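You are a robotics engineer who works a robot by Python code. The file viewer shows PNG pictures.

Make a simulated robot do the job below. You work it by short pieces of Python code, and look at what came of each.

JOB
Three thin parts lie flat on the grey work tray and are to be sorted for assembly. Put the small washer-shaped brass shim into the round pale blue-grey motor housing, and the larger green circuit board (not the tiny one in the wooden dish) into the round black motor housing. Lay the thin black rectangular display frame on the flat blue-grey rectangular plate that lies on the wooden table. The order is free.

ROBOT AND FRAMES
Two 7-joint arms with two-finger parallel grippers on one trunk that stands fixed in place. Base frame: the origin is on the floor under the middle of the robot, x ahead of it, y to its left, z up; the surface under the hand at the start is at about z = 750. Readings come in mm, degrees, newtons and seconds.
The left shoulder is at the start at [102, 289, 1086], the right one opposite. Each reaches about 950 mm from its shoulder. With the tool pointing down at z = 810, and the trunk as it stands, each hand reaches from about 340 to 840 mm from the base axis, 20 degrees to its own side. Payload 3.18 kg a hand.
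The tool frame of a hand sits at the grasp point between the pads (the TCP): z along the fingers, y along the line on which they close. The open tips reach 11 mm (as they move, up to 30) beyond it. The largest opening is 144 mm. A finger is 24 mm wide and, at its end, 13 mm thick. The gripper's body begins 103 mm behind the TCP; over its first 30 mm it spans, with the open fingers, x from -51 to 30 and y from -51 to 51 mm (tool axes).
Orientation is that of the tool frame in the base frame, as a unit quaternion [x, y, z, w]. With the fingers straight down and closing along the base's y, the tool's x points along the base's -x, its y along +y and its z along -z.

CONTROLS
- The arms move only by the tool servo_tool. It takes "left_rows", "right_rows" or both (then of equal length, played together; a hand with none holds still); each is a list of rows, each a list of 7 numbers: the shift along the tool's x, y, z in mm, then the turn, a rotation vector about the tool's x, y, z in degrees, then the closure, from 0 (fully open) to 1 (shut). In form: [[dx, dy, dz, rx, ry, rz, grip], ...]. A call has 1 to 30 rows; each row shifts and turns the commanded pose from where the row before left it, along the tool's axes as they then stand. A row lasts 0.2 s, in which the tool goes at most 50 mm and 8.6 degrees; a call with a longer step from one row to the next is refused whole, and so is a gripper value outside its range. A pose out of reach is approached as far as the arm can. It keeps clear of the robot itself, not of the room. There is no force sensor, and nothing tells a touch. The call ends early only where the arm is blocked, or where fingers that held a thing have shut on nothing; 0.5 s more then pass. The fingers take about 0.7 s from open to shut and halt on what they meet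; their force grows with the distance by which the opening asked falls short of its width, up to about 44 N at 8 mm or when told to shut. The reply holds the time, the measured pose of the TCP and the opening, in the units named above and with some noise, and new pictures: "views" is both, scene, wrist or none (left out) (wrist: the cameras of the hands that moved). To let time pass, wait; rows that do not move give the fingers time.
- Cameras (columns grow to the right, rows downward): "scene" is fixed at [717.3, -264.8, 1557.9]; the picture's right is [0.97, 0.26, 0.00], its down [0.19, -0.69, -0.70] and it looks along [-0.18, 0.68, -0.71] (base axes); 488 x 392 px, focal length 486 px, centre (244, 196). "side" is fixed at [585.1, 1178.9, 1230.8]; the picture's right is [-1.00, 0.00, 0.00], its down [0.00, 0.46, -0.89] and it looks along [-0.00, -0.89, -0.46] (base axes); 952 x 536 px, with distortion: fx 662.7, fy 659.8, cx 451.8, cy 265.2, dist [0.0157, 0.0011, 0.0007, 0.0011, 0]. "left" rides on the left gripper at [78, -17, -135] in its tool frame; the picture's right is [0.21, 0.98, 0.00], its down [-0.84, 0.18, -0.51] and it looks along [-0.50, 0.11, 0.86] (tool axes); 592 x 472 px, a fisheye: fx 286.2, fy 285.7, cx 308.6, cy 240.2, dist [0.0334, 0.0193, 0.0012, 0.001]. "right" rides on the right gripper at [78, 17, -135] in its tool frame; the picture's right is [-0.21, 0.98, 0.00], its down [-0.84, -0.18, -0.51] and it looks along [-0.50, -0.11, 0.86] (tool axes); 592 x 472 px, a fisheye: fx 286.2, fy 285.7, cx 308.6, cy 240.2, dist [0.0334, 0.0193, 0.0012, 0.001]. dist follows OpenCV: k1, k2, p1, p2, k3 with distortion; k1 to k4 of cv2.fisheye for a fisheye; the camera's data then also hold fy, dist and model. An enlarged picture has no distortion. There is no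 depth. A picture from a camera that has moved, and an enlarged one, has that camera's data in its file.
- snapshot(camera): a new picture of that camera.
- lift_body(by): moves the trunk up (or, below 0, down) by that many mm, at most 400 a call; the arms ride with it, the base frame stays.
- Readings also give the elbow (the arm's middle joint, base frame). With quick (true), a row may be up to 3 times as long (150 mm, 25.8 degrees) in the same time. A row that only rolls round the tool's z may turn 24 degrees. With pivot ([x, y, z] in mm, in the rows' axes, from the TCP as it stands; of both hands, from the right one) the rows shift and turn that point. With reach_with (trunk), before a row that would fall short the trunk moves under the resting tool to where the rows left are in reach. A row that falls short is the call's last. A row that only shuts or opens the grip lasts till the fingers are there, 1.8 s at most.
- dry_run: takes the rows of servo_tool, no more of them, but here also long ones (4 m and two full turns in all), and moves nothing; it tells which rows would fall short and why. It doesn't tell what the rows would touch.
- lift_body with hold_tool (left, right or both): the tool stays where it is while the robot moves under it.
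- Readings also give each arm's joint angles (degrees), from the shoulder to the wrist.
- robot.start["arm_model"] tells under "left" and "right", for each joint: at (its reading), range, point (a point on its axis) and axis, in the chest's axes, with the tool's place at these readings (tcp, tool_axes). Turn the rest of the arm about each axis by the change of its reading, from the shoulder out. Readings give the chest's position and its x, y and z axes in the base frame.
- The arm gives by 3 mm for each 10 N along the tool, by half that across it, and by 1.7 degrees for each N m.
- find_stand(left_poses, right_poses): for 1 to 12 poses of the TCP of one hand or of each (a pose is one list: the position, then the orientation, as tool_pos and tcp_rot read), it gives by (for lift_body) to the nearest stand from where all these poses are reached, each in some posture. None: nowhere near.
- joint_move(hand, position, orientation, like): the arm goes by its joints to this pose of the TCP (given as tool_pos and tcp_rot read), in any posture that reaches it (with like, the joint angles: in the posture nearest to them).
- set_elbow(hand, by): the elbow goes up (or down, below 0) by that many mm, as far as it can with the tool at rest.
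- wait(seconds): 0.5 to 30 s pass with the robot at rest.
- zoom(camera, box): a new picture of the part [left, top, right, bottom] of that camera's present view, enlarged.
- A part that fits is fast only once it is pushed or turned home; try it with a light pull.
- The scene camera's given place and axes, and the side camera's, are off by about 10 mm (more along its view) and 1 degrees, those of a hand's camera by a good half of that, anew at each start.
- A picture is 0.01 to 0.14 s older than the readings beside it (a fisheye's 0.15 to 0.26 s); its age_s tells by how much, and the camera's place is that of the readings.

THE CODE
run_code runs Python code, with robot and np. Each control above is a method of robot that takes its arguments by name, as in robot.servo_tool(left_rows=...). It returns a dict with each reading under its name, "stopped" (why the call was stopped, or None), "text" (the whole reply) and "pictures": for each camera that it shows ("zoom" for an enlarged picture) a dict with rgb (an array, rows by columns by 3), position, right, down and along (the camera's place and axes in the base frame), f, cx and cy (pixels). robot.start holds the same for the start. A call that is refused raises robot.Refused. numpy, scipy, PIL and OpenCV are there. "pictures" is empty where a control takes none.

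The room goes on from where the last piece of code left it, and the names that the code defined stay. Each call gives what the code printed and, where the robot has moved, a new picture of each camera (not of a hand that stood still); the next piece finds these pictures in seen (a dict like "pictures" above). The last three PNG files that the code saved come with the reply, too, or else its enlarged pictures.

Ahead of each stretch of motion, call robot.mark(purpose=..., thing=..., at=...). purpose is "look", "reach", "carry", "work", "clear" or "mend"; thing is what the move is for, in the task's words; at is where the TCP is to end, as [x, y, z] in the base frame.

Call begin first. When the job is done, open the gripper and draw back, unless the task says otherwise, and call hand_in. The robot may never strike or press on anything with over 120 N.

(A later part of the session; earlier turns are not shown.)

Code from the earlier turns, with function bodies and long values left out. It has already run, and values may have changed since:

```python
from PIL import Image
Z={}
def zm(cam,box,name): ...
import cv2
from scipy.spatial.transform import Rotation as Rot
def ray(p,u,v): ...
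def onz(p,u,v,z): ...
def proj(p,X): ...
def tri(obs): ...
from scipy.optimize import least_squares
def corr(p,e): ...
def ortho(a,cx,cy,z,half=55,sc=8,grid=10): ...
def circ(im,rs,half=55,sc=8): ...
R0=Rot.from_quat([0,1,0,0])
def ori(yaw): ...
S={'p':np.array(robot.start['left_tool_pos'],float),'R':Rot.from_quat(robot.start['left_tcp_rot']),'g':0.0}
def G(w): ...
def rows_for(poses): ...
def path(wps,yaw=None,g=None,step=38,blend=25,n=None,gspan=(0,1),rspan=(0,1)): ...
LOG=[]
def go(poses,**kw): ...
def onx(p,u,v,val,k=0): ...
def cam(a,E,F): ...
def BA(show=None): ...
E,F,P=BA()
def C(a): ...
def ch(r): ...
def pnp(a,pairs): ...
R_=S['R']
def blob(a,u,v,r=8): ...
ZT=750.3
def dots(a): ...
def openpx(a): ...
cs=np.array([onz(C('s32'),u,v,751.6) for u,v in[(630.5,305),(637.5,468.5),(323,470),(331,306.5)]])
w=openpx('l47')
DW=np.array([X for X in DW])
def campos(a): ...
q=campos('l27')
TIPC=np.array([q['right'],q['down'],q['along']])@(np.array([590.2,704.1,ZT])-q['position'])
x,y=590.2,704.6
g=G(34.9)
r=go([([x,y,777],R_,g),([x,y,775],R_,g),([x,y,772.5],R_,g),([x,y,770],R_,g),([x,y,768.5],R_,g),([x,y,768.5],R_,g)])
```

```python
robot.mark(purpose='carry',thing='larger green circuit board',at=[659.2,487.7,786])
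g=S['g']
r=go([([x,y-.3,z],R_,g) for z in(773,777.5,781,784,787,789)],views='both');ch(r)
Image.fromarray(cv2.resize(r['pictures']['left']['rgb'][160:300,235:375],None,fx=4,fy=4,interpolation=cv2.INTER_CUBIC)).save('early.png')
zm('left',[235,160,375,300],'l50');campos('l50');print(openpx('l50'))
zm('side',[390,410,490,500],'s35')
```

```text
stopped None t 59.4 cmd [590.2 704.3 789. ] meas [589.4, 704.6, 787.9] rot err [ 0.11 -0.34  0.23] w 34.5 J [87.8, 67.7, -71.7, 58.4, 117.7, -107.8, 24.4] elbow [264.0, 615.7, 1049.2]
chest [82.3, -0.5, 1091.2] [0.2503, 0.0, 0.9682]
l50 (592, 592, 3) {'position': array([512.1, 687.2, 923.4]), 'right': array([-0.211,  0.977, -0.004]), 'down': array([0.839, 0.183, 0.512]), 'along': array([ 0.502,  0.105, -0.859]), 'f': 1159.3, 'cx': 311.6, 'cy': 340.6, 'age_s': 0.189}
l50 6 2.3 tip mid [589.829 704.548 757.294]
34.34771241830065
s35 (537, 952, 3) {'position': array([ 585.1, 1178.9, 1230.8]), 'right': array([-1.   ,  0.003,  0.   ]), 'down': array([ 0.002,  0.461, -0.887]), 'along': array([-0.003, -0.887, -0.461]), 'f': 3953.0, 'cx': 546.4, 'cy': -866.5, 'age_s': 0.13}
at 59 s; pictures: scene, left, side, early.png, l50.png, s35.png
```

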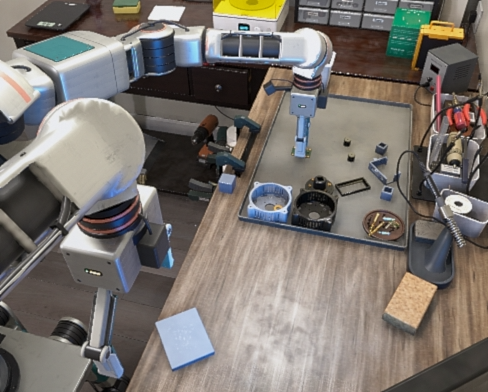

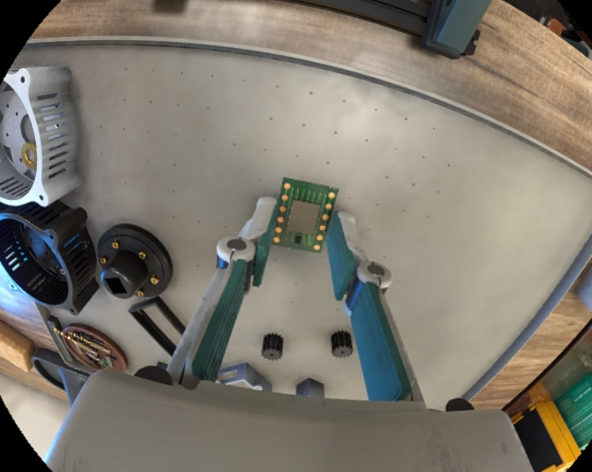

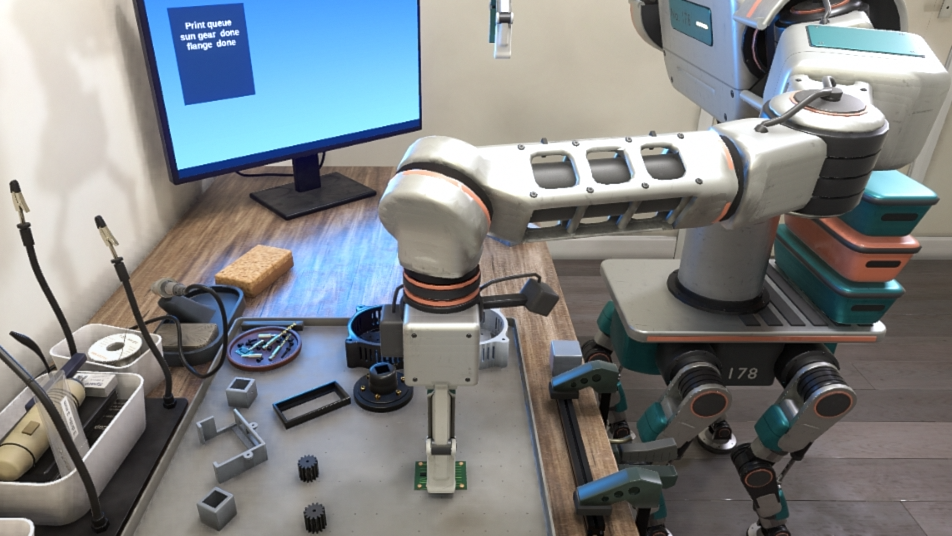

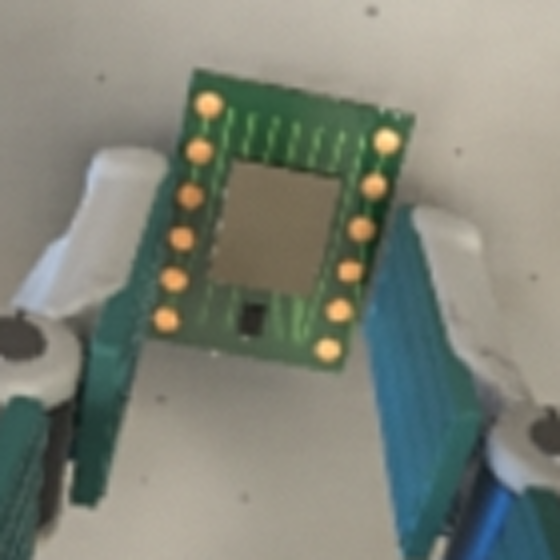

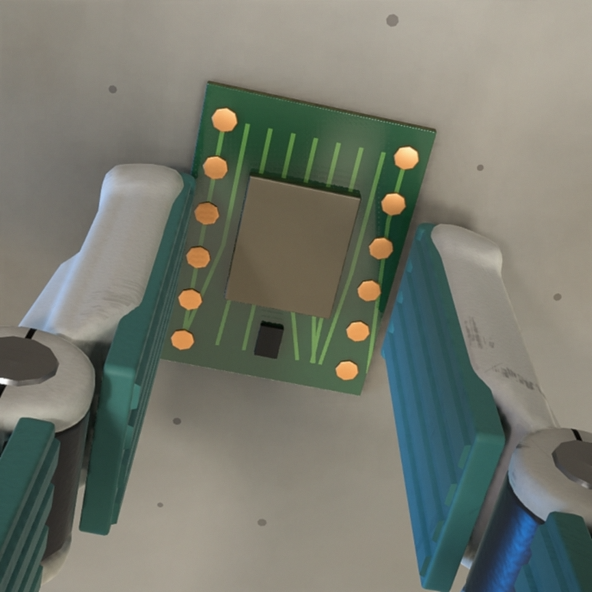

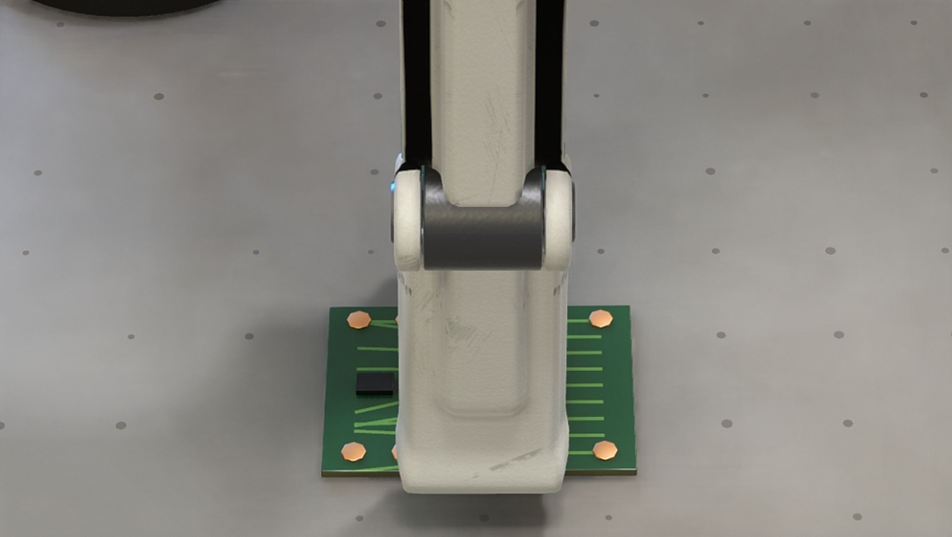

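```python
cs=np.array([onz(C('s35'),u,v,751.5) for u,v in[(629.5,306),(637,469.5),(321.5,471),(330,307.5)]]);print(cs.mean(0))
x,y=589.6,703.9
robot.mark(purpose='mend',thing='larger green circuit board',at=[x,y,781.3])
g=G(20.5)
r=go([([x,y,788.7],R_,G(24.5)),([x,y,788.2],R_,g),([x,y,787],R_,g),([x,y,784],R_,g),([x,y,781.5],R_,g),([x,y,781.3],R_,g)]);ch(r)
zm('left',[235,160,375,300],'l51');campos('l51')
zm('left',[272,190,337,255],'l52')
```

```text
[590.477 703.934 751.5  ]
stopped None t 61.3 cmd [589.6 703.9 781.3] meas [589.4, 704.5, 782.8] rot err [ 0.   -0.11  0.23] w 20.2 J [87.3, 67.1, -71.7, 57.5, 117.5, -107.4, 23.9] elbow [265.9, 612.7, 1047.1]
chest [82.7, 0.1, 1091.9] [0.2493, -0.0004, 0.9684]
l51 (592, 592, 3) {'position': array([515.5, 687.1, 917.4]), 'right': array([-0.212,  0.977,  0.   ]), 'down': array([0.842, 0.183, 0.507]), 'along': array([ 0.495,  0.108, -0.862]), 'f': 1159.3, 'cx': 311.6, 'cy': 340.6, 'age_s': 0.171}
l51 6 3.7 tip mid [589.907 703.818 750.809]
l52 (592, 592, 3) {'position': array([515.5, 687.1, 917.4]), 'right': array([-0.212,  0.977,  0.   ]), 'down': array([0.842, 0.183, 0.507]), 'along': array([ 0.495,  0.108, -0.862]), 'f': 2208.4, 'cx': 327.9, 'cy': 434.9, 'age_s': 0.171}
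at 61 s; pictures: scene, left, side, l51.png, l52.png
```

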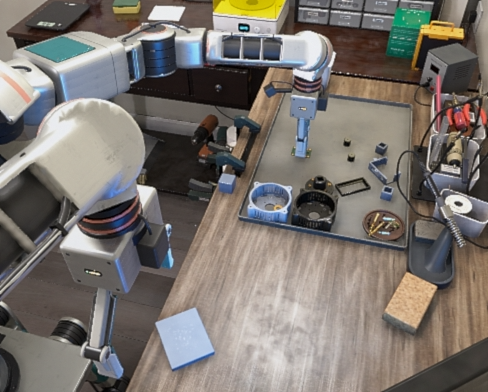

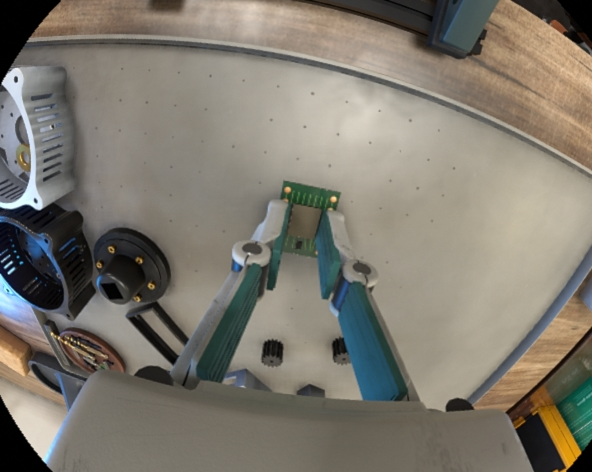

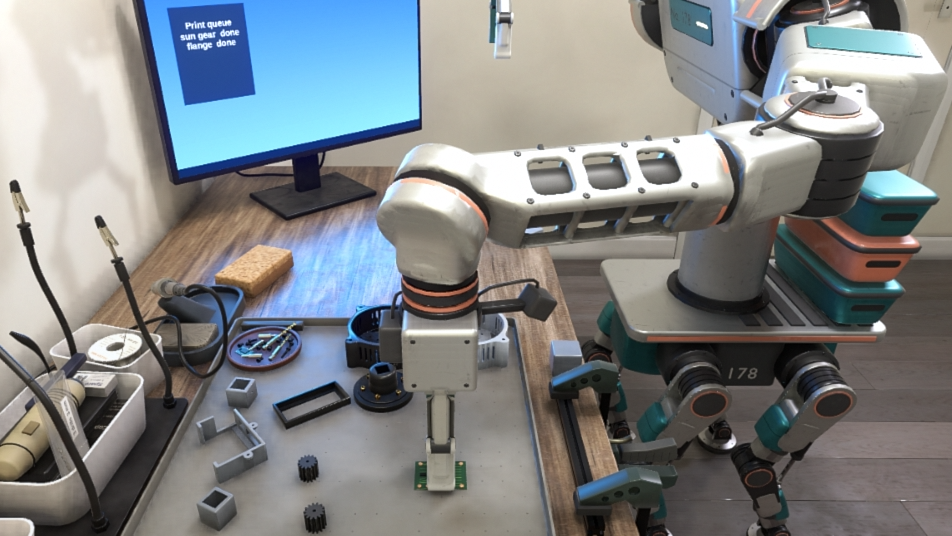

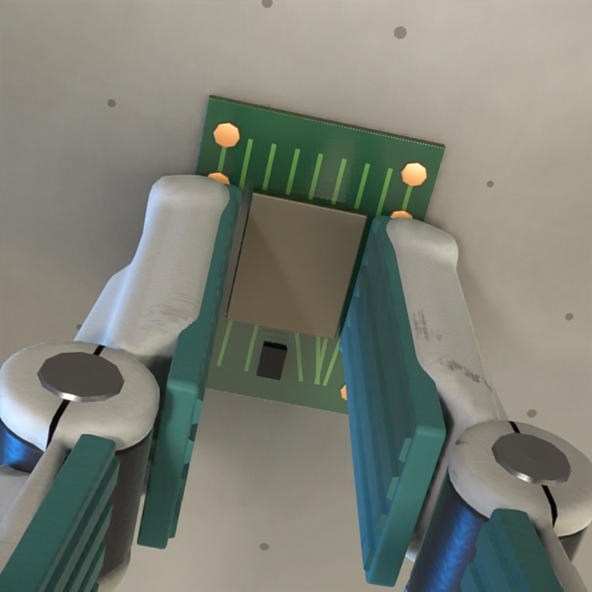

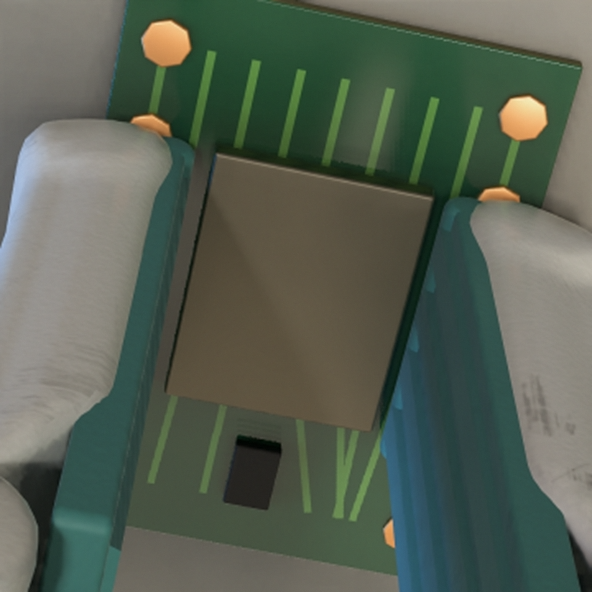

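```python
robot.mark(purpose='reach',thing='larger green circuit board',at=[x,y,781])
g=G(17.4)
r=go([([x,y,781.0],R_,g),([x,y,780.7],R_,g),([x,y,780.6],R_,g)]);ch(r)
zm('left',[235,160,375,300],'l53');campos('l53')
zm('left',[272,190,337,255],'l54')
robot.mark(purpose='carry',thing='larger green circuit board',at=[659.2,487.7,786])
r=go([([x,y,z],R_,g) for z in(782.5,784.5,787,789)]);ch(r)
zm('left',[235,160,375,300],'l55');campos('l55')
zm('side',[390,410,490,500],'s36')
```

```text
stopped None t 62.3 cmd [589.6 703.9 780.6] meas [589.4, 704.3, 783.2] rot err [ 0.   -0.11  0.34] w 16.4 J [87.2, 67.3, -71.6, 58.0, 117.3, -107.1, 24.1] elbow [261.4, 611.7, 1045.3]
chest [82.8, 0.0, 1091.8] [0.2496, -0.0005, 0.9683]
l53 (592, 592, 3) {'position': array([514.6, 686.1, 918.4]), 'right': array([-0.214,  0.977, -0.002]), 'down': array([0.839, 0.184, 0.512]), 'along': array([ 0.5  ,  0.108, -0.859]), 'f': 1159.3, 'cx': 311.6, 'cy': 340.6, 'age_s': 0.17}
l53 8 6.0 tip mid [590.107 703.663 751.24 ]
l54 (592, 592, 3) {'position': array([514.6, 686.1, 918.4]), 'right': array([-0.214,  0.977, -0.002]), 'down': array([0.839, 0.184, 0.512]), 'along': array([ 0.5  ,  0.108, -0.859]), 'f': 2208.4, 'cx': 327.9, 'cy': 434.9, 'age_s': 0.17}
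stopped None t 64.0 cmd [589.6 703.9 789. ] meas [590.1, 704.2, 789.2] rot err [-0.23  0.    0.23] w 16.4 J [87.8, 67.4, -71.5, 58.2, 117.9, -108.5, 24.8] elbow [265.9, 612.8, 1048.6]
chest [82.9, 0.4, 1092.1] [0.2503, 0.0, 0.9682]
l55 (592, 592, 3) {'position': array([514.8, 686.9, 926. ]), 'right': array([-0.213,  0.977,  0.   ]), 'down': array([0.843, 0.184, 0.506]), 'along': array([ 0.494,  0.108, -0.862]), 'f': 1159.3, 'cx': 311.6, 'cy': 340.6, 'age_s': 0.169}
l55 7 3.1 tip mid [589.763 703.391 756.993]
s36 (537, 952, 3) {'position': array([ 585.1, 1178.9, 1230.8]), 'right': array([-1.   ,  0.003,  0.   ]), 'down': array([ 0.002,  0.461, -0.887]), 'along': array([-0.003, -0.887, -0.461]), 'f': 3953.0, 'cx': 546.4, 'cy': -866.5, 'age_s': 0.111}
at 64 s; pictures: scene, left, side, l54.png, l55.png, s36.png
```

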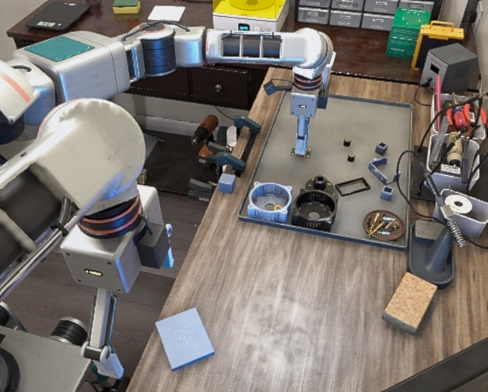

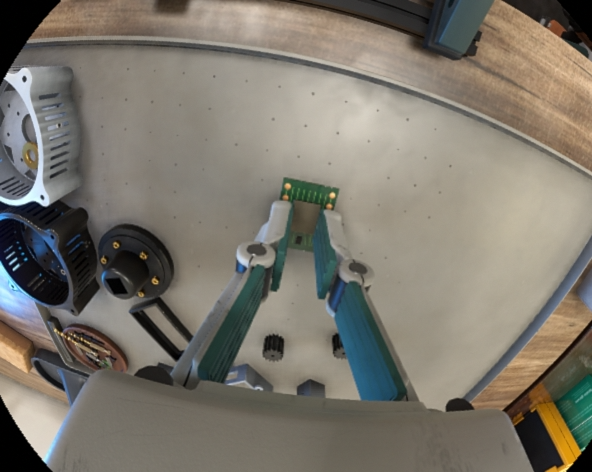

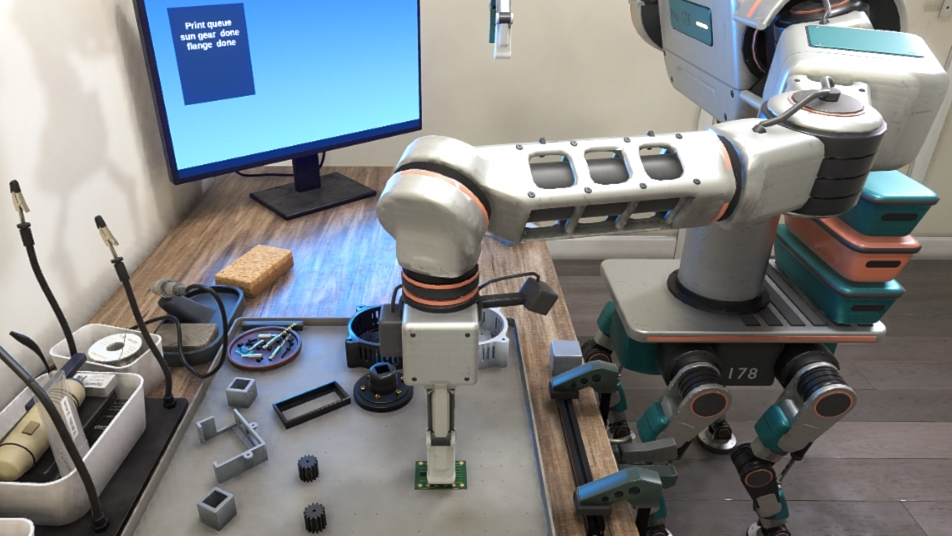

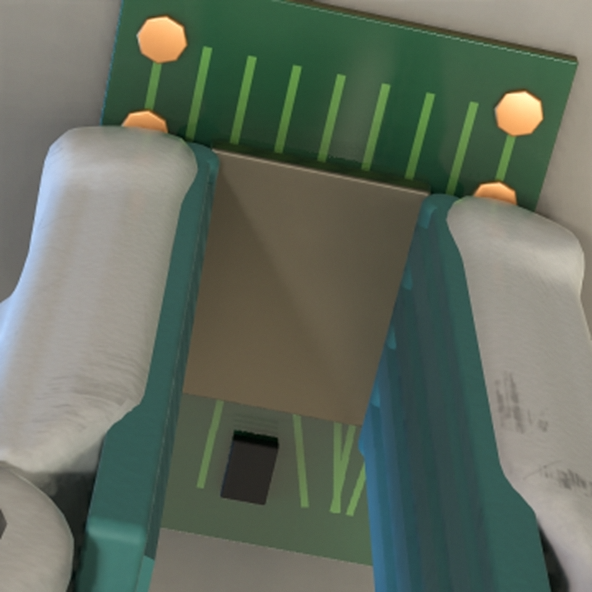

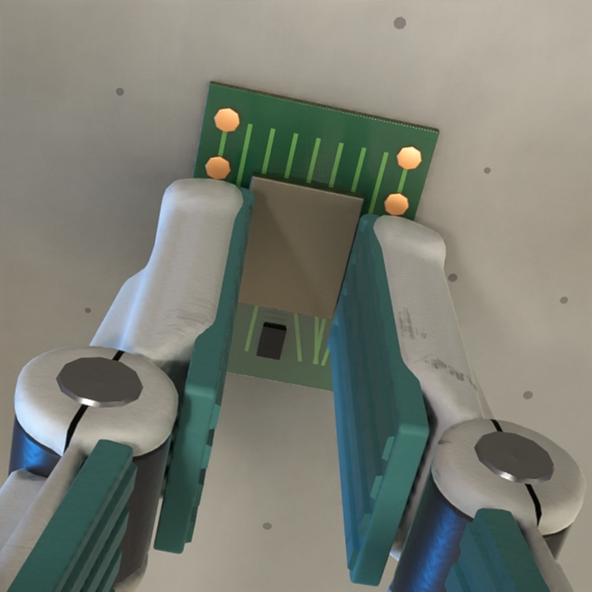

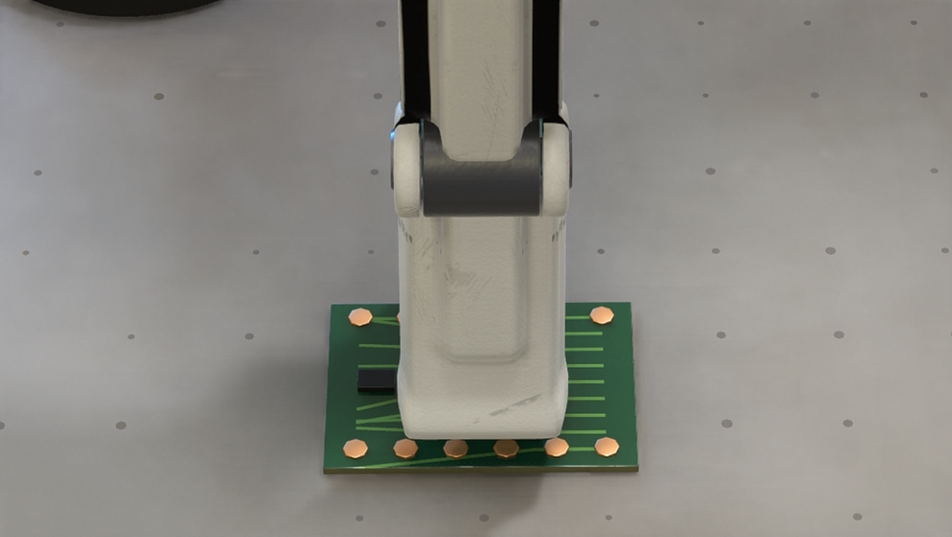

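```python
zm('side',[490,330,680,535],'s37')
zm('left',[130,0,480,140],'l56')
zm('scene',[200,100,300,210],'c17')
```

```text
s37 (537, 952, 3) {'position': array([ 585.1, 1178.9, 1230.8]), 'right': array([-1.   ,  0.003,  0.   ]), 'down': array([ 0.002,  0.461, -0.887]), 'along': array([-0.003, -0.887, -0.461]), 'f': 1733.6, 'cx': 128.7, 'cy': -169.7, 'age_s': 0.111}
l56 (592, 592, 3) {'position': array([514.8, 686.9, 926. ]), 'right': array([-0.213,  0.977,  0.   ]), 'down': array([0.843, 0.184, 0.506]), 'along': array([ 0.494,  0.108, -0.862]), 'f': 332.2, 'cx': 303.8, 'cy': 561.0, 'age_s': 0.169}
c17 (392, 488, 3) {'position': array([ 717.3, -264.8, 1557.9]), 'right': array([0.966, 0.26 , 0.   ]), 'down': array([ 0.185, -0.687, -0.702]), 'along': array([-0.183,  0.678, -0.712]), 'f': 1731.8, 'cx': 222.6, 'cy': 342.1, 'age_s': 0.123}
at 64 s; pictures: s37.png, l56.png, c17.png
```

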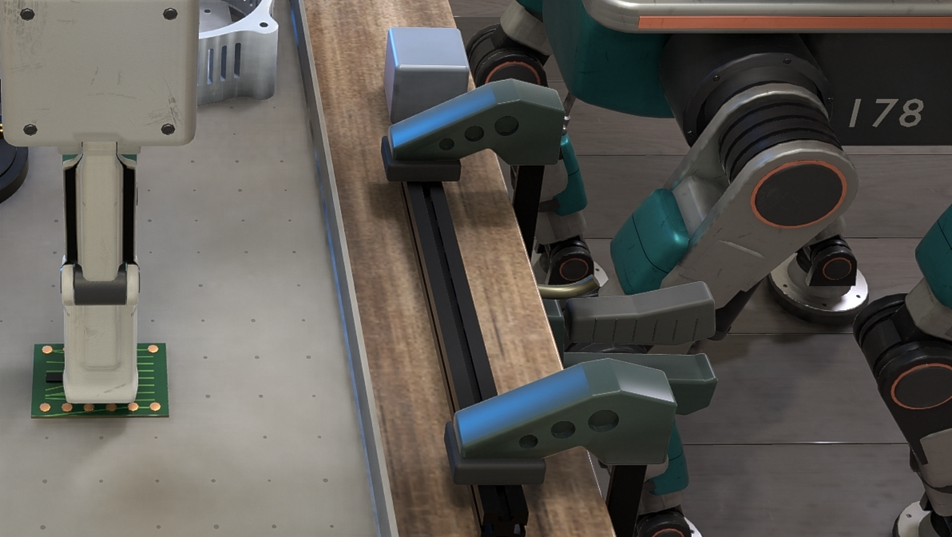

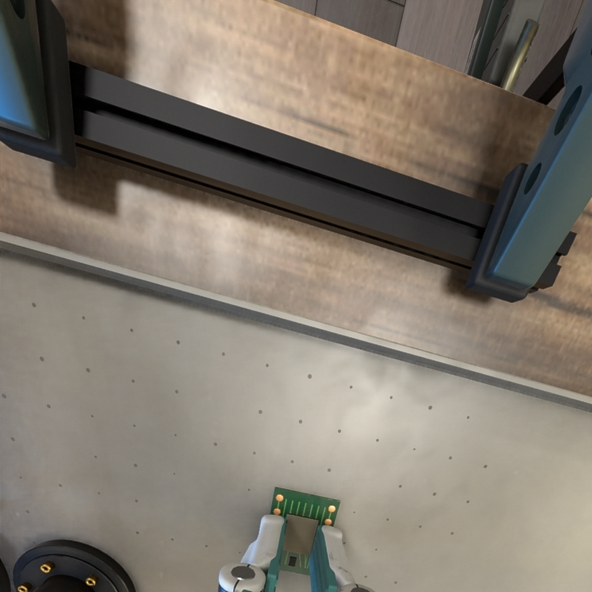

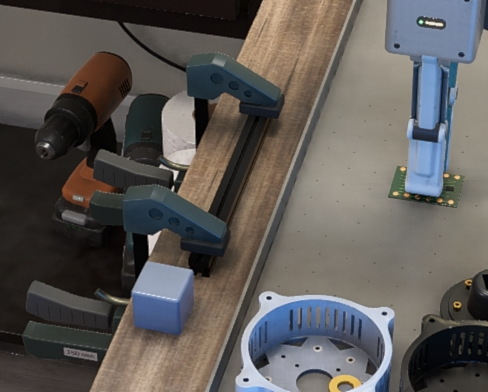

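```python
q=campos('l55');q56=dict(Z['l56']);q56.update({k:q[k] for k in['position','right','down','along']})
g=Z['l56']['rgb'].astype(int).mean(2)
for u,v0 in[(100,255),(300,308),(500,365)]:print(u,list(zip(range(v0,v0+32),g[v0:v0+32,u].astype(int))))
g=Z['s37']['rgb'].astype(int)
for v,u0 in[(300,330)]:print(v,[(u,g[v,u].tolist()) for u in range(u0,u0+32)])
for u,v in[(100,277),(300,332),(500,387)]:print(onz(q56,u,v,ZT))
print('clamp',tri([(C('s37'),612,358),(C('c17'),213,54)]),tri([(C('s37'),445,422),(C('c17'),282,108)]))
# flange
print([onz(C('s22'),u,v,ZT) for u,v in[(256,206)]],[onz(C('s22'),u,v,757.5) for u,v in[(256,190),(147,125)]])
print(tri([(C('s22'),181,117),(C('l3'),368,142)]),tri([(C('s22'),234,147),(C('l3'),361,60)]))
```

```text
l55 7 3.1 tip mid [589.763 703.391 756.993]
100 [(255, np.int64(114)), (256, np.int64(113)), (257, np.int64(116)), (258, np.int64(118)), (259, np.int64(120)), (260, np.int64(122)), (261, np.int64(138)), (262, np.int64(152)), (263, np.int64(153)), (264, np.int64(156)), (265, np.int64(156)), (266, np.int64(159)), (267, np.int64(154)), (268, np.int64(95)), (269, np.int64(77)), (270, np.int64(82)), (271, np.int64(82)), (272, np.int64(79)), (273, np.int64(78)), (274, np.int64(80)), (275, np.int64(65)), (276, np.int64(57)), (277, np.int64(61)), (278, np.int64(59)), (279, np.int64(60)), (280, np.int64(65)), (281, np.int64(67)), (282, np.int64(77)), (283, np.int64(92)), (284, np.int64(103)), (285, np.int64(114)), (286, np.int64(123))]
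300 [(308, np.int64(143)), (309, np.int64(144)), (310, np.int64(147)), (311, np.int64(149)), (312, np.int64(148)), (313, np.int64(147)), (314, np.int64(145)), (315, np.int64(146)), (316, np.int64(154)), (317, np.int64(178)), (318, np.int64(185)), (319, np.int64(185)), (320, np.int64(184)), (321, np.int64(186)), (322, np.int64(190)), (323, np.int64(135)), (324, np.int64(91)), (325, np.int64(93)), (326, np.int64(95)), (327, np.int64(92)), (328, np.int64(93)), (329, np.int64(94)), (330, np.int64(96)), (331, np.int64(93)), (332, np.int64(99)), (333, np.int64(130)), (334, np.int64(140)), (335, np.int64(139)), (336, np.int64(139)), (337, np.int64(145)), (338, np.int64(149)), (339, np.int64(155))]
500 [(365, np.int64(119)), (366, np.int64(117)), (367, np.int64(115)), (368, np.int64(115)), (369, np.int64(116)), (370, np.int64(115)), (371, np.int64(127)), (372, np.int64(145)), (373, np.int64(163)), (374, np.int64(163)), (375, np.int64(165)), (376, np.int64(164)), (377, np.int64(170)), (378, np.int64(147)), (379, np.int64(98)), (380, np.int64(93)), (381, np.int64(96)), (382, np.int64(96)), (383, np.int64(94)), (384, np.int64(98)), (385, np.int64(103)), (386, np.int64(101)), (387, np.int64(110)), (388, np.int64(143)), (389, np.int64(143)), (390, np.int64(142)), (391, np.int64(144)), (392, np.int64(146)), (393, np.int64(147)), (394, np.int64(150)), (395, np.int64(152)), (396, np.int64(152))]
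300 [(330, [141, 138, 133]), (331, [137, 135, 129]), (332, [131, 129, 124]), (333, [128, 125, 120]), (334, [120, 117, 112]), (335, [113, 112, 107]), (336, [108, 107, 104]), (337, [101, 102, 106]), (338, [97, 107, 123]), (339, [102, 120, 149]), (340, [100, 121, 153]), (341, [92, 107, 130]), (342, [77, 84, 96]), (343, [86, 90, 95]), (344, [85, 88, 92]), (345, [86, 90, 93]), (346, [87, 90, 94]), (347, [90, 93, 97]), (348, [93, 96, 100]), (349, [87, 90, 92]), (350, [122, 122, 121]), (351, [177, 174, 170]), (352, [170, 166, 160]), (353, [169, 165, 158]), (354, [171, 166, 160]), (355, [178, 172, 165]), (356, [167, 157, 149]), (357, [105, 91, 80]), (358, [109, 91, 78]), (359, [113, 94, 80]), (360, [109, 90, 77]), (361, [106, 88, 74])]
[495.986 601.136 750.3  ]
[495.931 683.383 750.3  ]
[495.867 778.139 750.3  ]
clamp (array([417.9, 749.2, 806.5]), [0.4, 0.4]) (array([471.1, 743.6, 771. ]), [0.9, 0.9])
[array([653.952, 610.527, 750.3  ])] [array([653.544, 611.678, 757.5  ]), array([690.715, 580.121, 757.5  ])]
(array([669.4, 598.7, 768.6]), [9.4, 9.4]) (array([654.9, 594.7, 754.7]), [8.4, 8.4])
at 64 s; pictures: none, as the robot has not moved
```

```python
def xz(p1,uv1,p2,uv2):
    o1,d1=ray(p1,*uv1);o2,d2=ray(p2,*uv2);t=np.linalg.solve(np.array([d1[[0,2]],-d2[[0,2]]]).T,(o2-o1)[[0,2]]);return o1+t[0]*d1,o2+t[1]*d2
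print(xz(q56,(300,323.5),C('s37'),(350.6,300.5)),xz(q56,(300,316.6),C('s37'),(357,300.5)),xz(q56,(300,333.2),C('s37'),(342,300.5)))
print(onz(C('s37'),342,300.5,ZT),onz(C('s37'),335,300.5,ZT))
zm('left',[290,30,350,90],'l57')
zm('side',[480,300,560,380],'s38')
zm('left',[30,15,110,95],'l58')
```

```text
(array([494.208, 683.08 , 763.411]), array([494.208, 675.083, 763.411])) (array([492.407, 682.701, 766.707]), array([492.407, 678.657, 766.707])) (array([497.148, 683.72 , 761.457]), array([497.148, 672.96 , 761.457]))
[495.058 660.879 750.3  ] [497.823 660.873 750.3  ]
l57 (592, 592, 3) {'position': array([514.8, 686.9, 926. ]), 'right': array([-0.213,  0.977,  0.   ]), 'down': array([0.843, 0.184, 0.506]), 'along': array([ 0.494,  0.108, -0.862]), 'f': 1914.8, 'cx': 203.9, 'cy': 1689.4, 'age_s': 0.169}
s38 (537, 952, 3) {'position': array([ 585.1, 1178.9, 1230.8]), 'right': array([-1.   ,  0.003,  0.   ]), 'down': array([ 0.002,  0.461, -0.887]), 'along': array([-0.003, -0.887, -0.461]), 'f': 4428.2, 'cx': 20.7, 'cy': -233.1, 'age_s': 0.111}
l58 (592, 592, 3) {'position': array([514.8, 686.9, 926. ]), 'right': array([-0.213,  0.977,  0.   ]), 'down': array([0.843, 0.184, 0.506]), 'along': array([ 0.494,  0.108, -0.862]), 'f': 396.0, 'cx': 849.1, 'cy': 849.1, 'age_s': 0.169}
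at 64 s; pictures: l57.png, s38.png, l58.png
```

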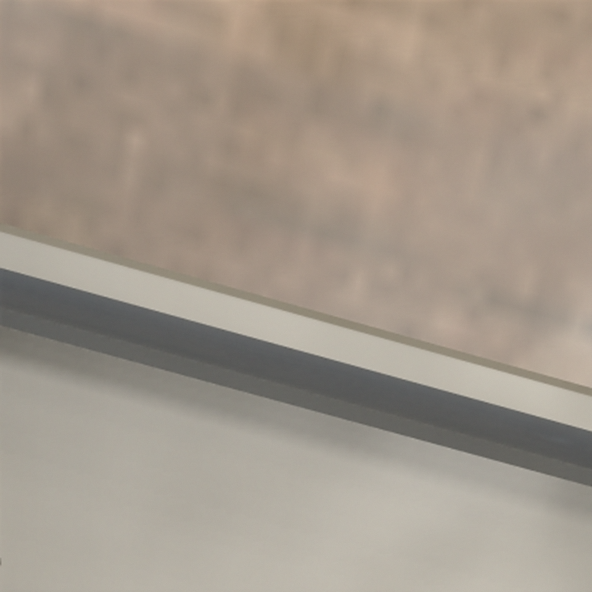

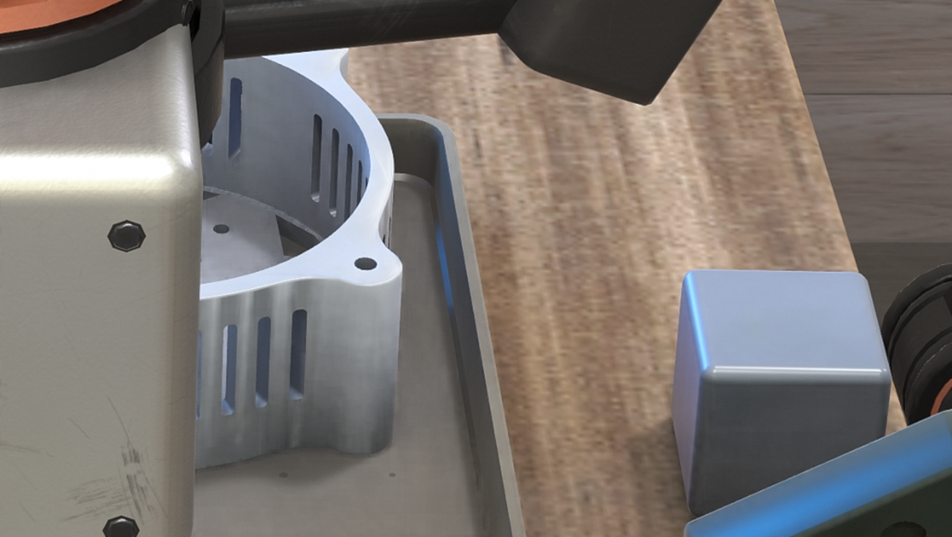

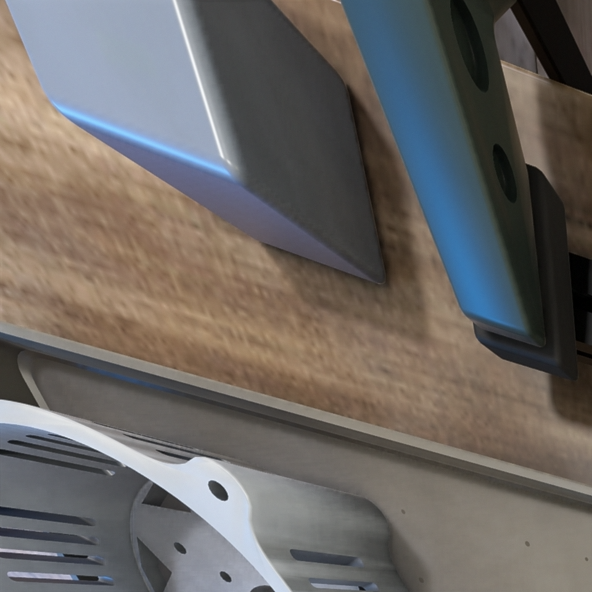

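```python
EDGE=np.array([-12,0,29.4])
def pit(th,yaw=0):return Rot.from_euler('z',yaw,degrees=True)*Rot.from_euler('y',th,degrees=True)*R0
def ep(x,y,z,th,yaw=0,g=None):
    Rr=pit(th,yaw);return (np.array([x,y,z])-Rr.apply(EDGE),Rr,S['g'] if g is None else g)
cs=np.array([onz(C('s36'),u,v,751.5) for u,v in[(631,302.5),(638.5,466),(323.5,468),(331,304.5)]]);print(cs,cs.mean(0))
print(robot.dry_run(left_rows=rows_for([ep(617.7,703.7,757,15),ep(617.7,703.7,749,15),ep(617.7,703.7,749,28),ep(540,620,749,28),ep(540,740,749,28)]))['text'])
robot.mark(purpose='mend',thing='larger green circuit board',at=list(map(float,ep(617.5,703.7,753,15)[0])))
r=go([ep(604,703.8,760,3),ep(610,703.7,760,9),ep(615.5,703.7,759,13.5),ep(617.5,703.7,757,15),ep(617.5,703.7,756.5,15)]);ch(r)
zm('left',[235,160,375,300],'l59');q=campos('l59')
zm('side',[370,410,470,500],'s39')
zm('scene',[280,130,320,165],'c18')
```

```text
[[565.279 685.087 751.5  ]
 [565.021 721.046 751.5  ]
 [615.181 721.324 751.5  ]
 [615.468 685.425 751.5  ]] [590.237 703.221 751.5  ]
left hand would fall short: row 1, 2, 3, 4, 5 (row 1: the arm is stretched; short by 4.0 mm and 2.0 degrees; the last pose is in reach with the trunk moved by -150.0 mm; with reach_with the robot looks for a place from which the rows are in reach)
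stopped None t 65.3 cmd [613.5 703.7 788. ] meas [609.1, 701.8, 790.9] rot err [-0.08 -1.67  0.24] w 16.4 J [97.1, 42.7, -74.6, 14.2, 114.7, -122.8, 13.5] elbow [387.6, 511.3, 1059.3]
chest [82.7, 0.7, 1092.1] [0.25, 0.0003, 0.9682]
l59 (592, 592, 3) {'position': array([566.2, 685.5, 941.3]), 'right': array([-0.207,  0.977,  0.048]), 'down': array([0.937, 0.184, 0.298]), 'along': array([ 0.282,  0.107, -0.954]), 'f': 1159.3, 'cx': 311.6, 'cy': 340.6, 'age_s': 0.179}
l59 6 1.5 tip mid [602.195 701.688 760.129]
s39 (537, 952, 3) {'position': array([ 585.1, 1178.9, 1230.8]), 'right': array([-1.   ,  0.003,  0.   ]), 'down': array([ 0.002,  0.461, -0.887]), 'along': array([-0.003, -0.887, -0.461]), 'f': 3953.0, 'cx': 665.6, 'cy': -866.5, 'age_s': 0.12}
c18 (392, 488, 3) {'position': array([ 717.3, -264.8, 1557.9]), 'right': array([0.966, 0.26 , 0.   ]), 'down': array([ 0.185, -0.687, -0.702]), 'along': array([-0.183,  0.678, -0.712]), 'f': 5442.8, 'cx': -383.2, 'cy': 739.2, 'age_s': 0.099}
at 65 s; pictures: scene, left, side, l59.png, s39.png, c18.png
```

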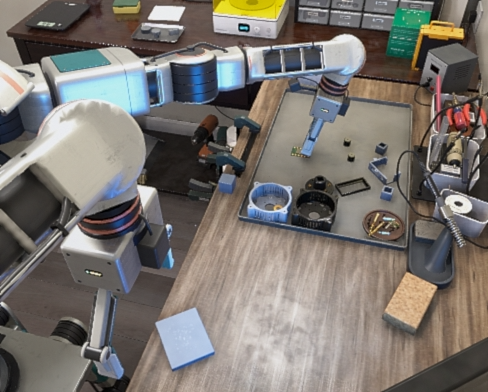

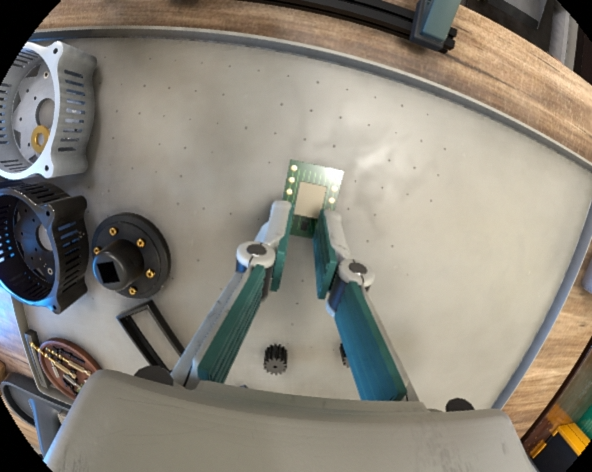

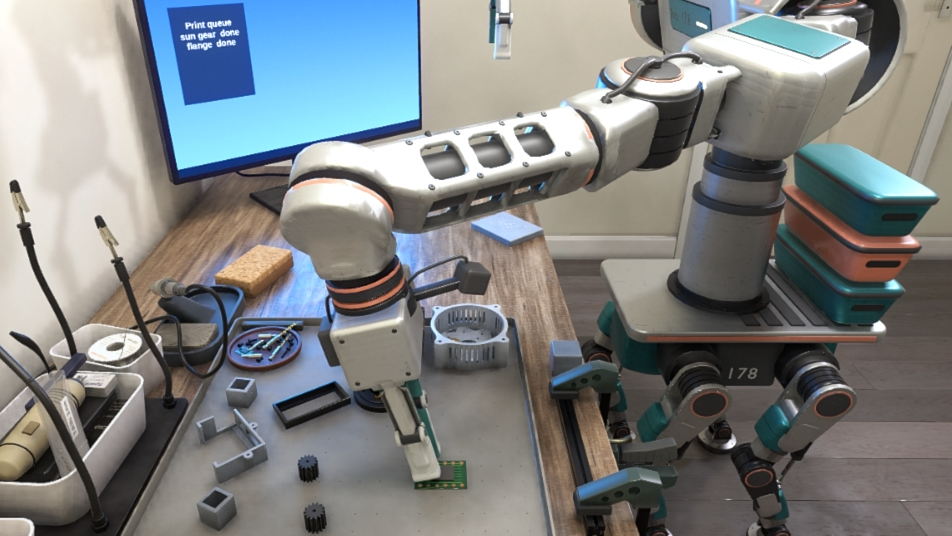

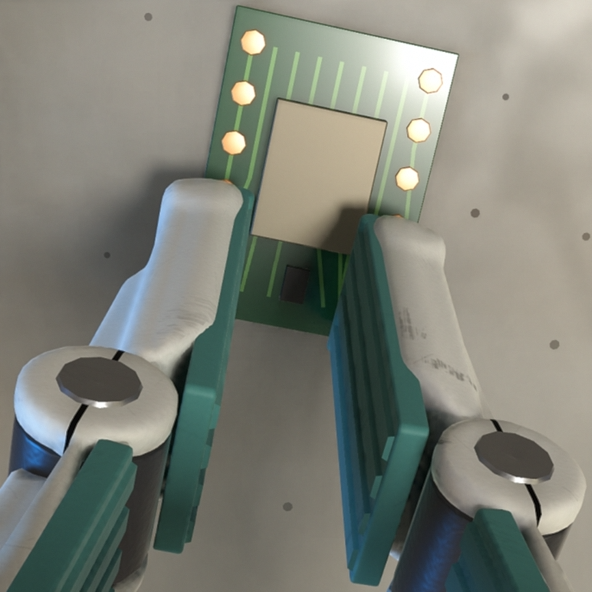

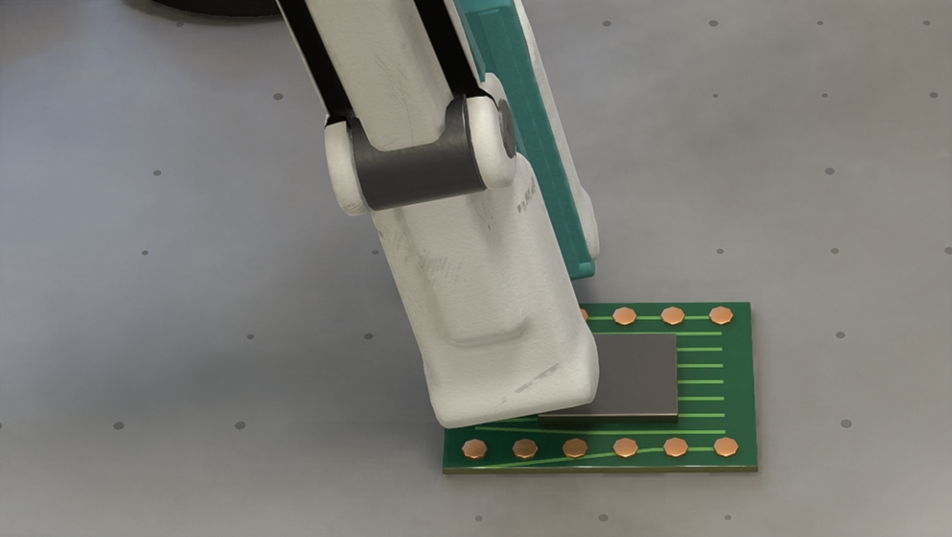

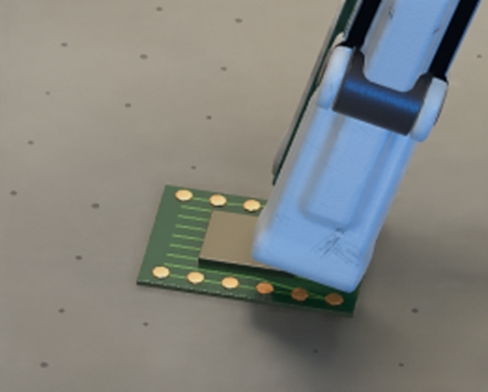

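```python
print(LOG[-1]['text'])
r=LOG[-1]
S['p']=np.array(r['left_tool_pos']);S['R']=Rot.from_quat(r['left_tcp_rot'])
print(robot.dry_run(left_rows=[[0,0,0,0,0,0,S['g']]])['text'])
for T in([ep(618.5,703.5,755,9),ep(620,703.5,749,9)],[ep(618.5,703.5,749,9),ep(585,650,749,18),ep(548,595,749,24),ep(535,640,749,24)],[ep(618.5,703.5,749,9),ep(548,595,749,30)]):
    print(robot.dry_run(left_rows=rows_for(T))['text'])
```

```text
t: 65.3
left_tool_pos: [609.1, 701.8, 790.9]
left_tcp_rot: [-0.002, 0.993, -0.001, -0.116]
left_gripper_width: 16.4
left_joint angles: [97.1, 42.7, -74.6, 14.2, 114.7, -122.8, 13.5]
left_elbow: [387.6, 511.3, 1059.3]
left hand out of reach, approached as far as the arm can: row 4 (row 4: the arm is stretched; short by 5.0 mm and 2.0 degrees)
right_tool_pos: [493.9, 7.3, 1046.1]
right_tcp_rot: [0.0, 1.0, 0.001, 0.0]
right_gripper_width: 144.0
right_joint angles: [137.6, 9.7, -96.0, 91.3, -92.4, 108.9, -135.3]
right_elbow: [413.1, -320.8, 1282.0]
left joints allow a turn about the tool's z of: [180.0, -160.0]
trunk travel left (down, up): [-170.0, 199.0]
chest position: [82.7, 0.7, 1092.1]
chest axes: [[0.9682, -0.0001, -0.25], [0.0001, 1.0, -0.0003], [0.25, 0.0003, 0.9682]]
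every row is in reach
every row is in reach
every row is in reach
every row is in reach
at 65 s; pictures: scene, side
```

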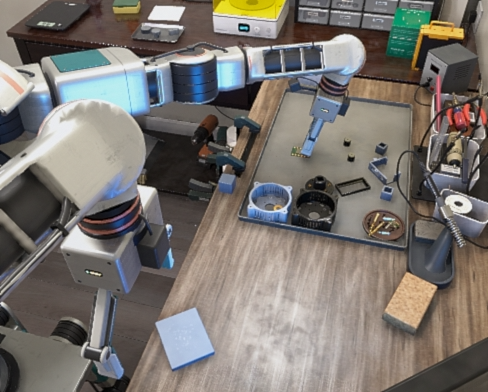

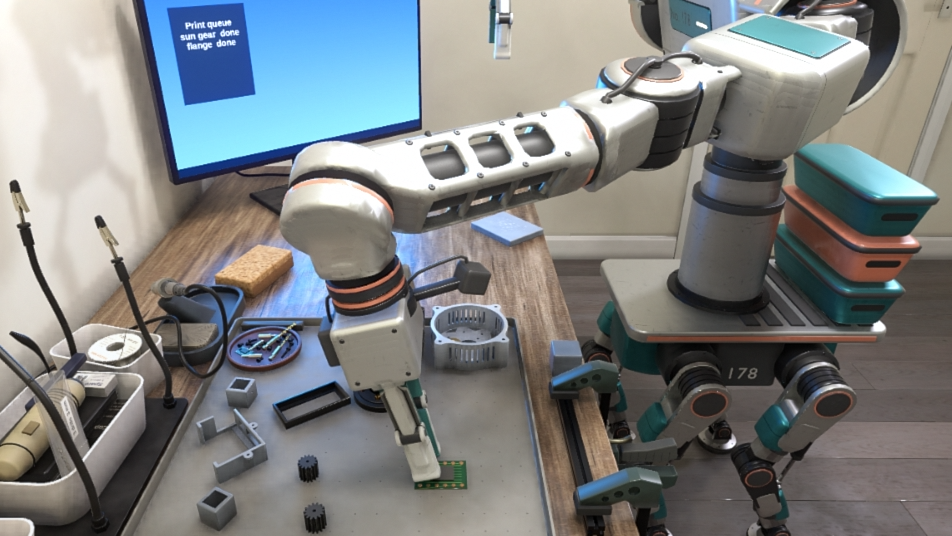

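```python
S['p']=np.array([609.1,701.7,791.5])
robot.mark(purpose='mend',thing='larger green circuit board',at=list(map(float,ep(618.5,703.3,753,9)[0])))
S['g']=G(22.5)
r=go([ep(616,702.5,759,11),ep(618.2,703.2,757,9.3),ep(618.5,703.3,755.5,9),ep(618.5,703.3,755.3,9)]);ch(r)
def edgepos(a):
    q=campos(a);M=np.array([q['right'],q['down'],q['along']]).T;tip=q['position']+M@TIPC
    Rr=Rot.from_quat(LOG[-1]['left_tcp_rot']);e=tip+Rr.apply([-12,0,-.4]);print('low edge (picture frame)',e);return q,e
zm('left',[235,160,375,300],'l60');q,e=edgepos('l60')
zm('side',[370,410,470,500],'s40')
```

```text
stopped None t 66.3 cmd [611.2 703.3 786.2] meas [611.3, 704.5, 787.0] rot err [ 0.32  0.18 -0.37] w 22.3 J [93.5, 51.6, -73.0, 31.9, 116.6, -120.0, 19.9] elbow [350.3, 554.7, 1049.0]
chest [82.9, 0.4, 1092.1] [0.2504, 0.0, 0.9682]
l60 (592, 592, 3) {'position': array([558.1, 686.2, 932.1]), 'right': array([-0.201,  0.979,  0.041]), 'down': array([0.914, 0.173, 0.366]), 'along': array([ 0.351,  0.111, -0.93 ]), 'f': 1159.3, 'cx': 311.6, 'cy': 340.6, 'age_s': 0.168}
l60 6 5.1 tip mid [607.018 704.476 755.475]
low edge (picture frame) [618.928 704.408 753.956]
s40 (537, 952, 3) {'position': array([ 585.1, 1178.9, 1230.8]), 'right': array([-1.   ,  0.003,  0.   ]), 'down': array([ 0.002,  0.461, -0.887]), 'along': array([-0.003, -0.887, -0.461]), 'f': 3953.0, 'cx': 665.6, 'cy': -866.5, 'age_s': 0.109}
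at 66 s; pictures: scene, left, side, l60.png, s40.png
```

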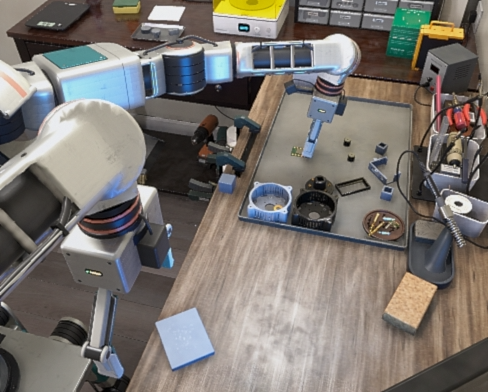

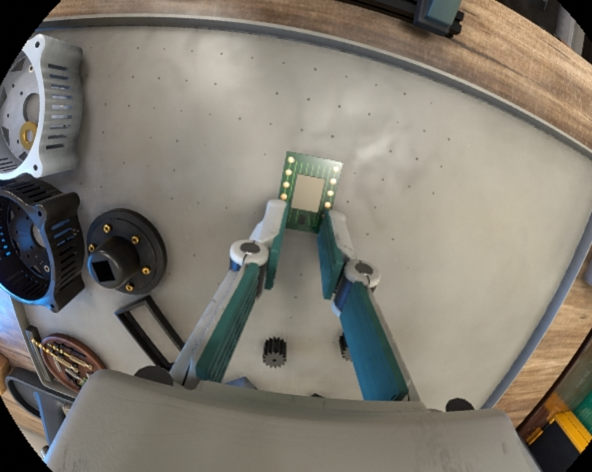

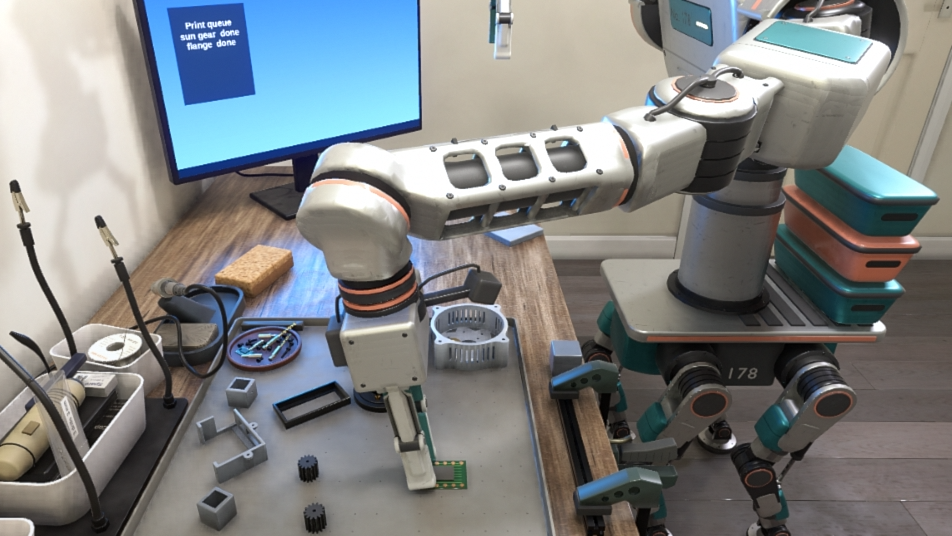

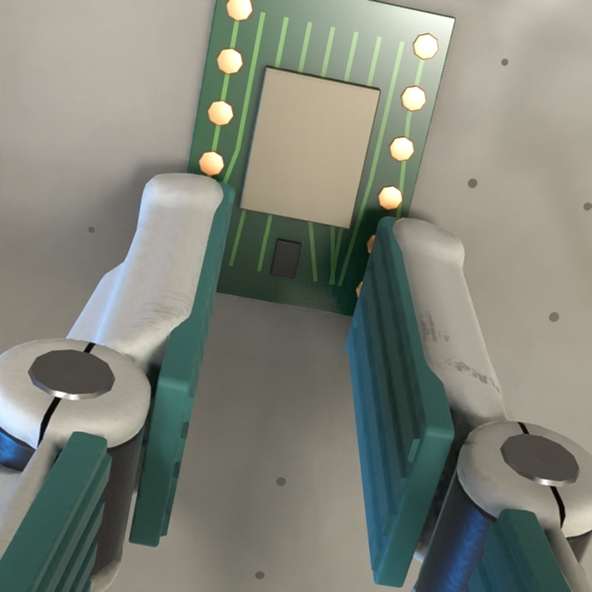

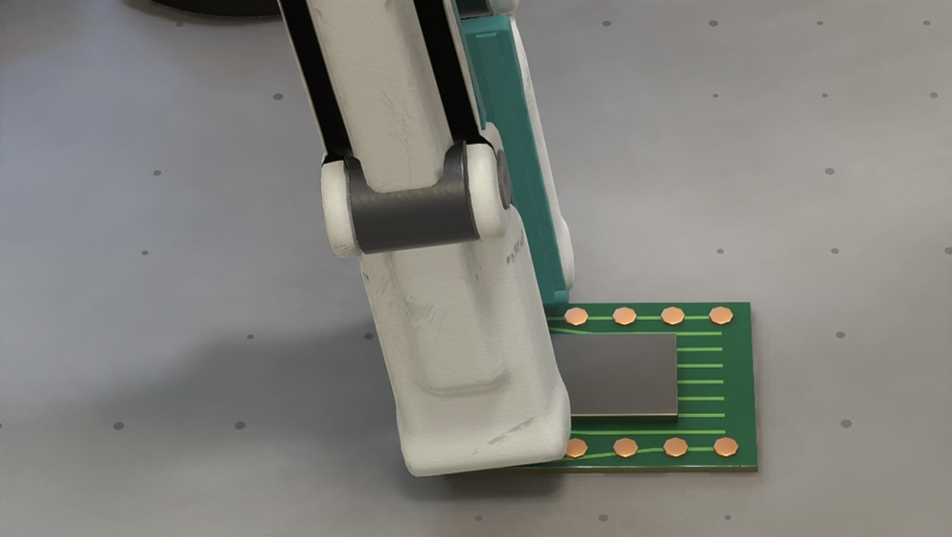

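```python
S['R']=Rot.from_rotvec(np.radians([.25,.15,-.4]))*S['R'];S['p']=S['p']+[.3,1.0,.6]
robot.mark(purpose='mend',thing='larger green circuit board',at=list(map(float,ep(621.5,703.3,749,9)[0])))
r=go([ep(618.3,703.3,754,9,.4),ep(618.2,703.3,751.5,9,.4),ep(618.3,703.3,749,9,.4),ep(619.8,703.3,748.7,9,.4),ep(621.5,703.3,748.7,9,.4),ep(621.6,703.3,748.7,9,.4)]);ch(r)
zm('left',[235,140,375,280],'l61');q,e=edgepos('l61')
zm('side',[370,410,470,500],'s41')
```

```text
stopped None t 67.6 cmd [614.3 703.2 779.6] meas [612.8, 703.8, 783.8] rot err [0.05 0.18 0.29] w 22.3 J [93.4, 50.4, -72.6, 29.2, 116.2, -119.4, 19.0] elbow [356.1, 548.2, 1046.5]
chest [82.1, -0.2, 1092.3] [0.2491, -0.0009, 0.9685]
l61 (592, 592, 3) {'position': array([560.4, 686.2, 930. ]), 'right': array([-0.218,  0.976,  0.034]), 'down': array([0.91 , 0.191, 0.367]), 'along': array([ 0.351,  0.111, -0.93 ]), 'f': 1144.3, 'cx': 311.7, 'cy': 426.7, 'age_s': 0.167}
l61 5 1.5 tip mid [607.092 703.295 751.868]
low edge (picture frame) [619.001 703.439 750.349]
s41 (537, 952, 3) {'position': array([ 585.1, 1178.9, 1230.8]), 'right': array([-1.   ,  0.003,  0.   ]), 'down': array([ 0.002,  0.461, -0.887]), 'along': array([-0.003, -0.887, -0.461]), 'f': 3953.0, 'cx': 665.6, 'cy': -866.5, 'age_s': 0.109}
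at 68 s; pictures: scene, side, l61.png, s41.png
```

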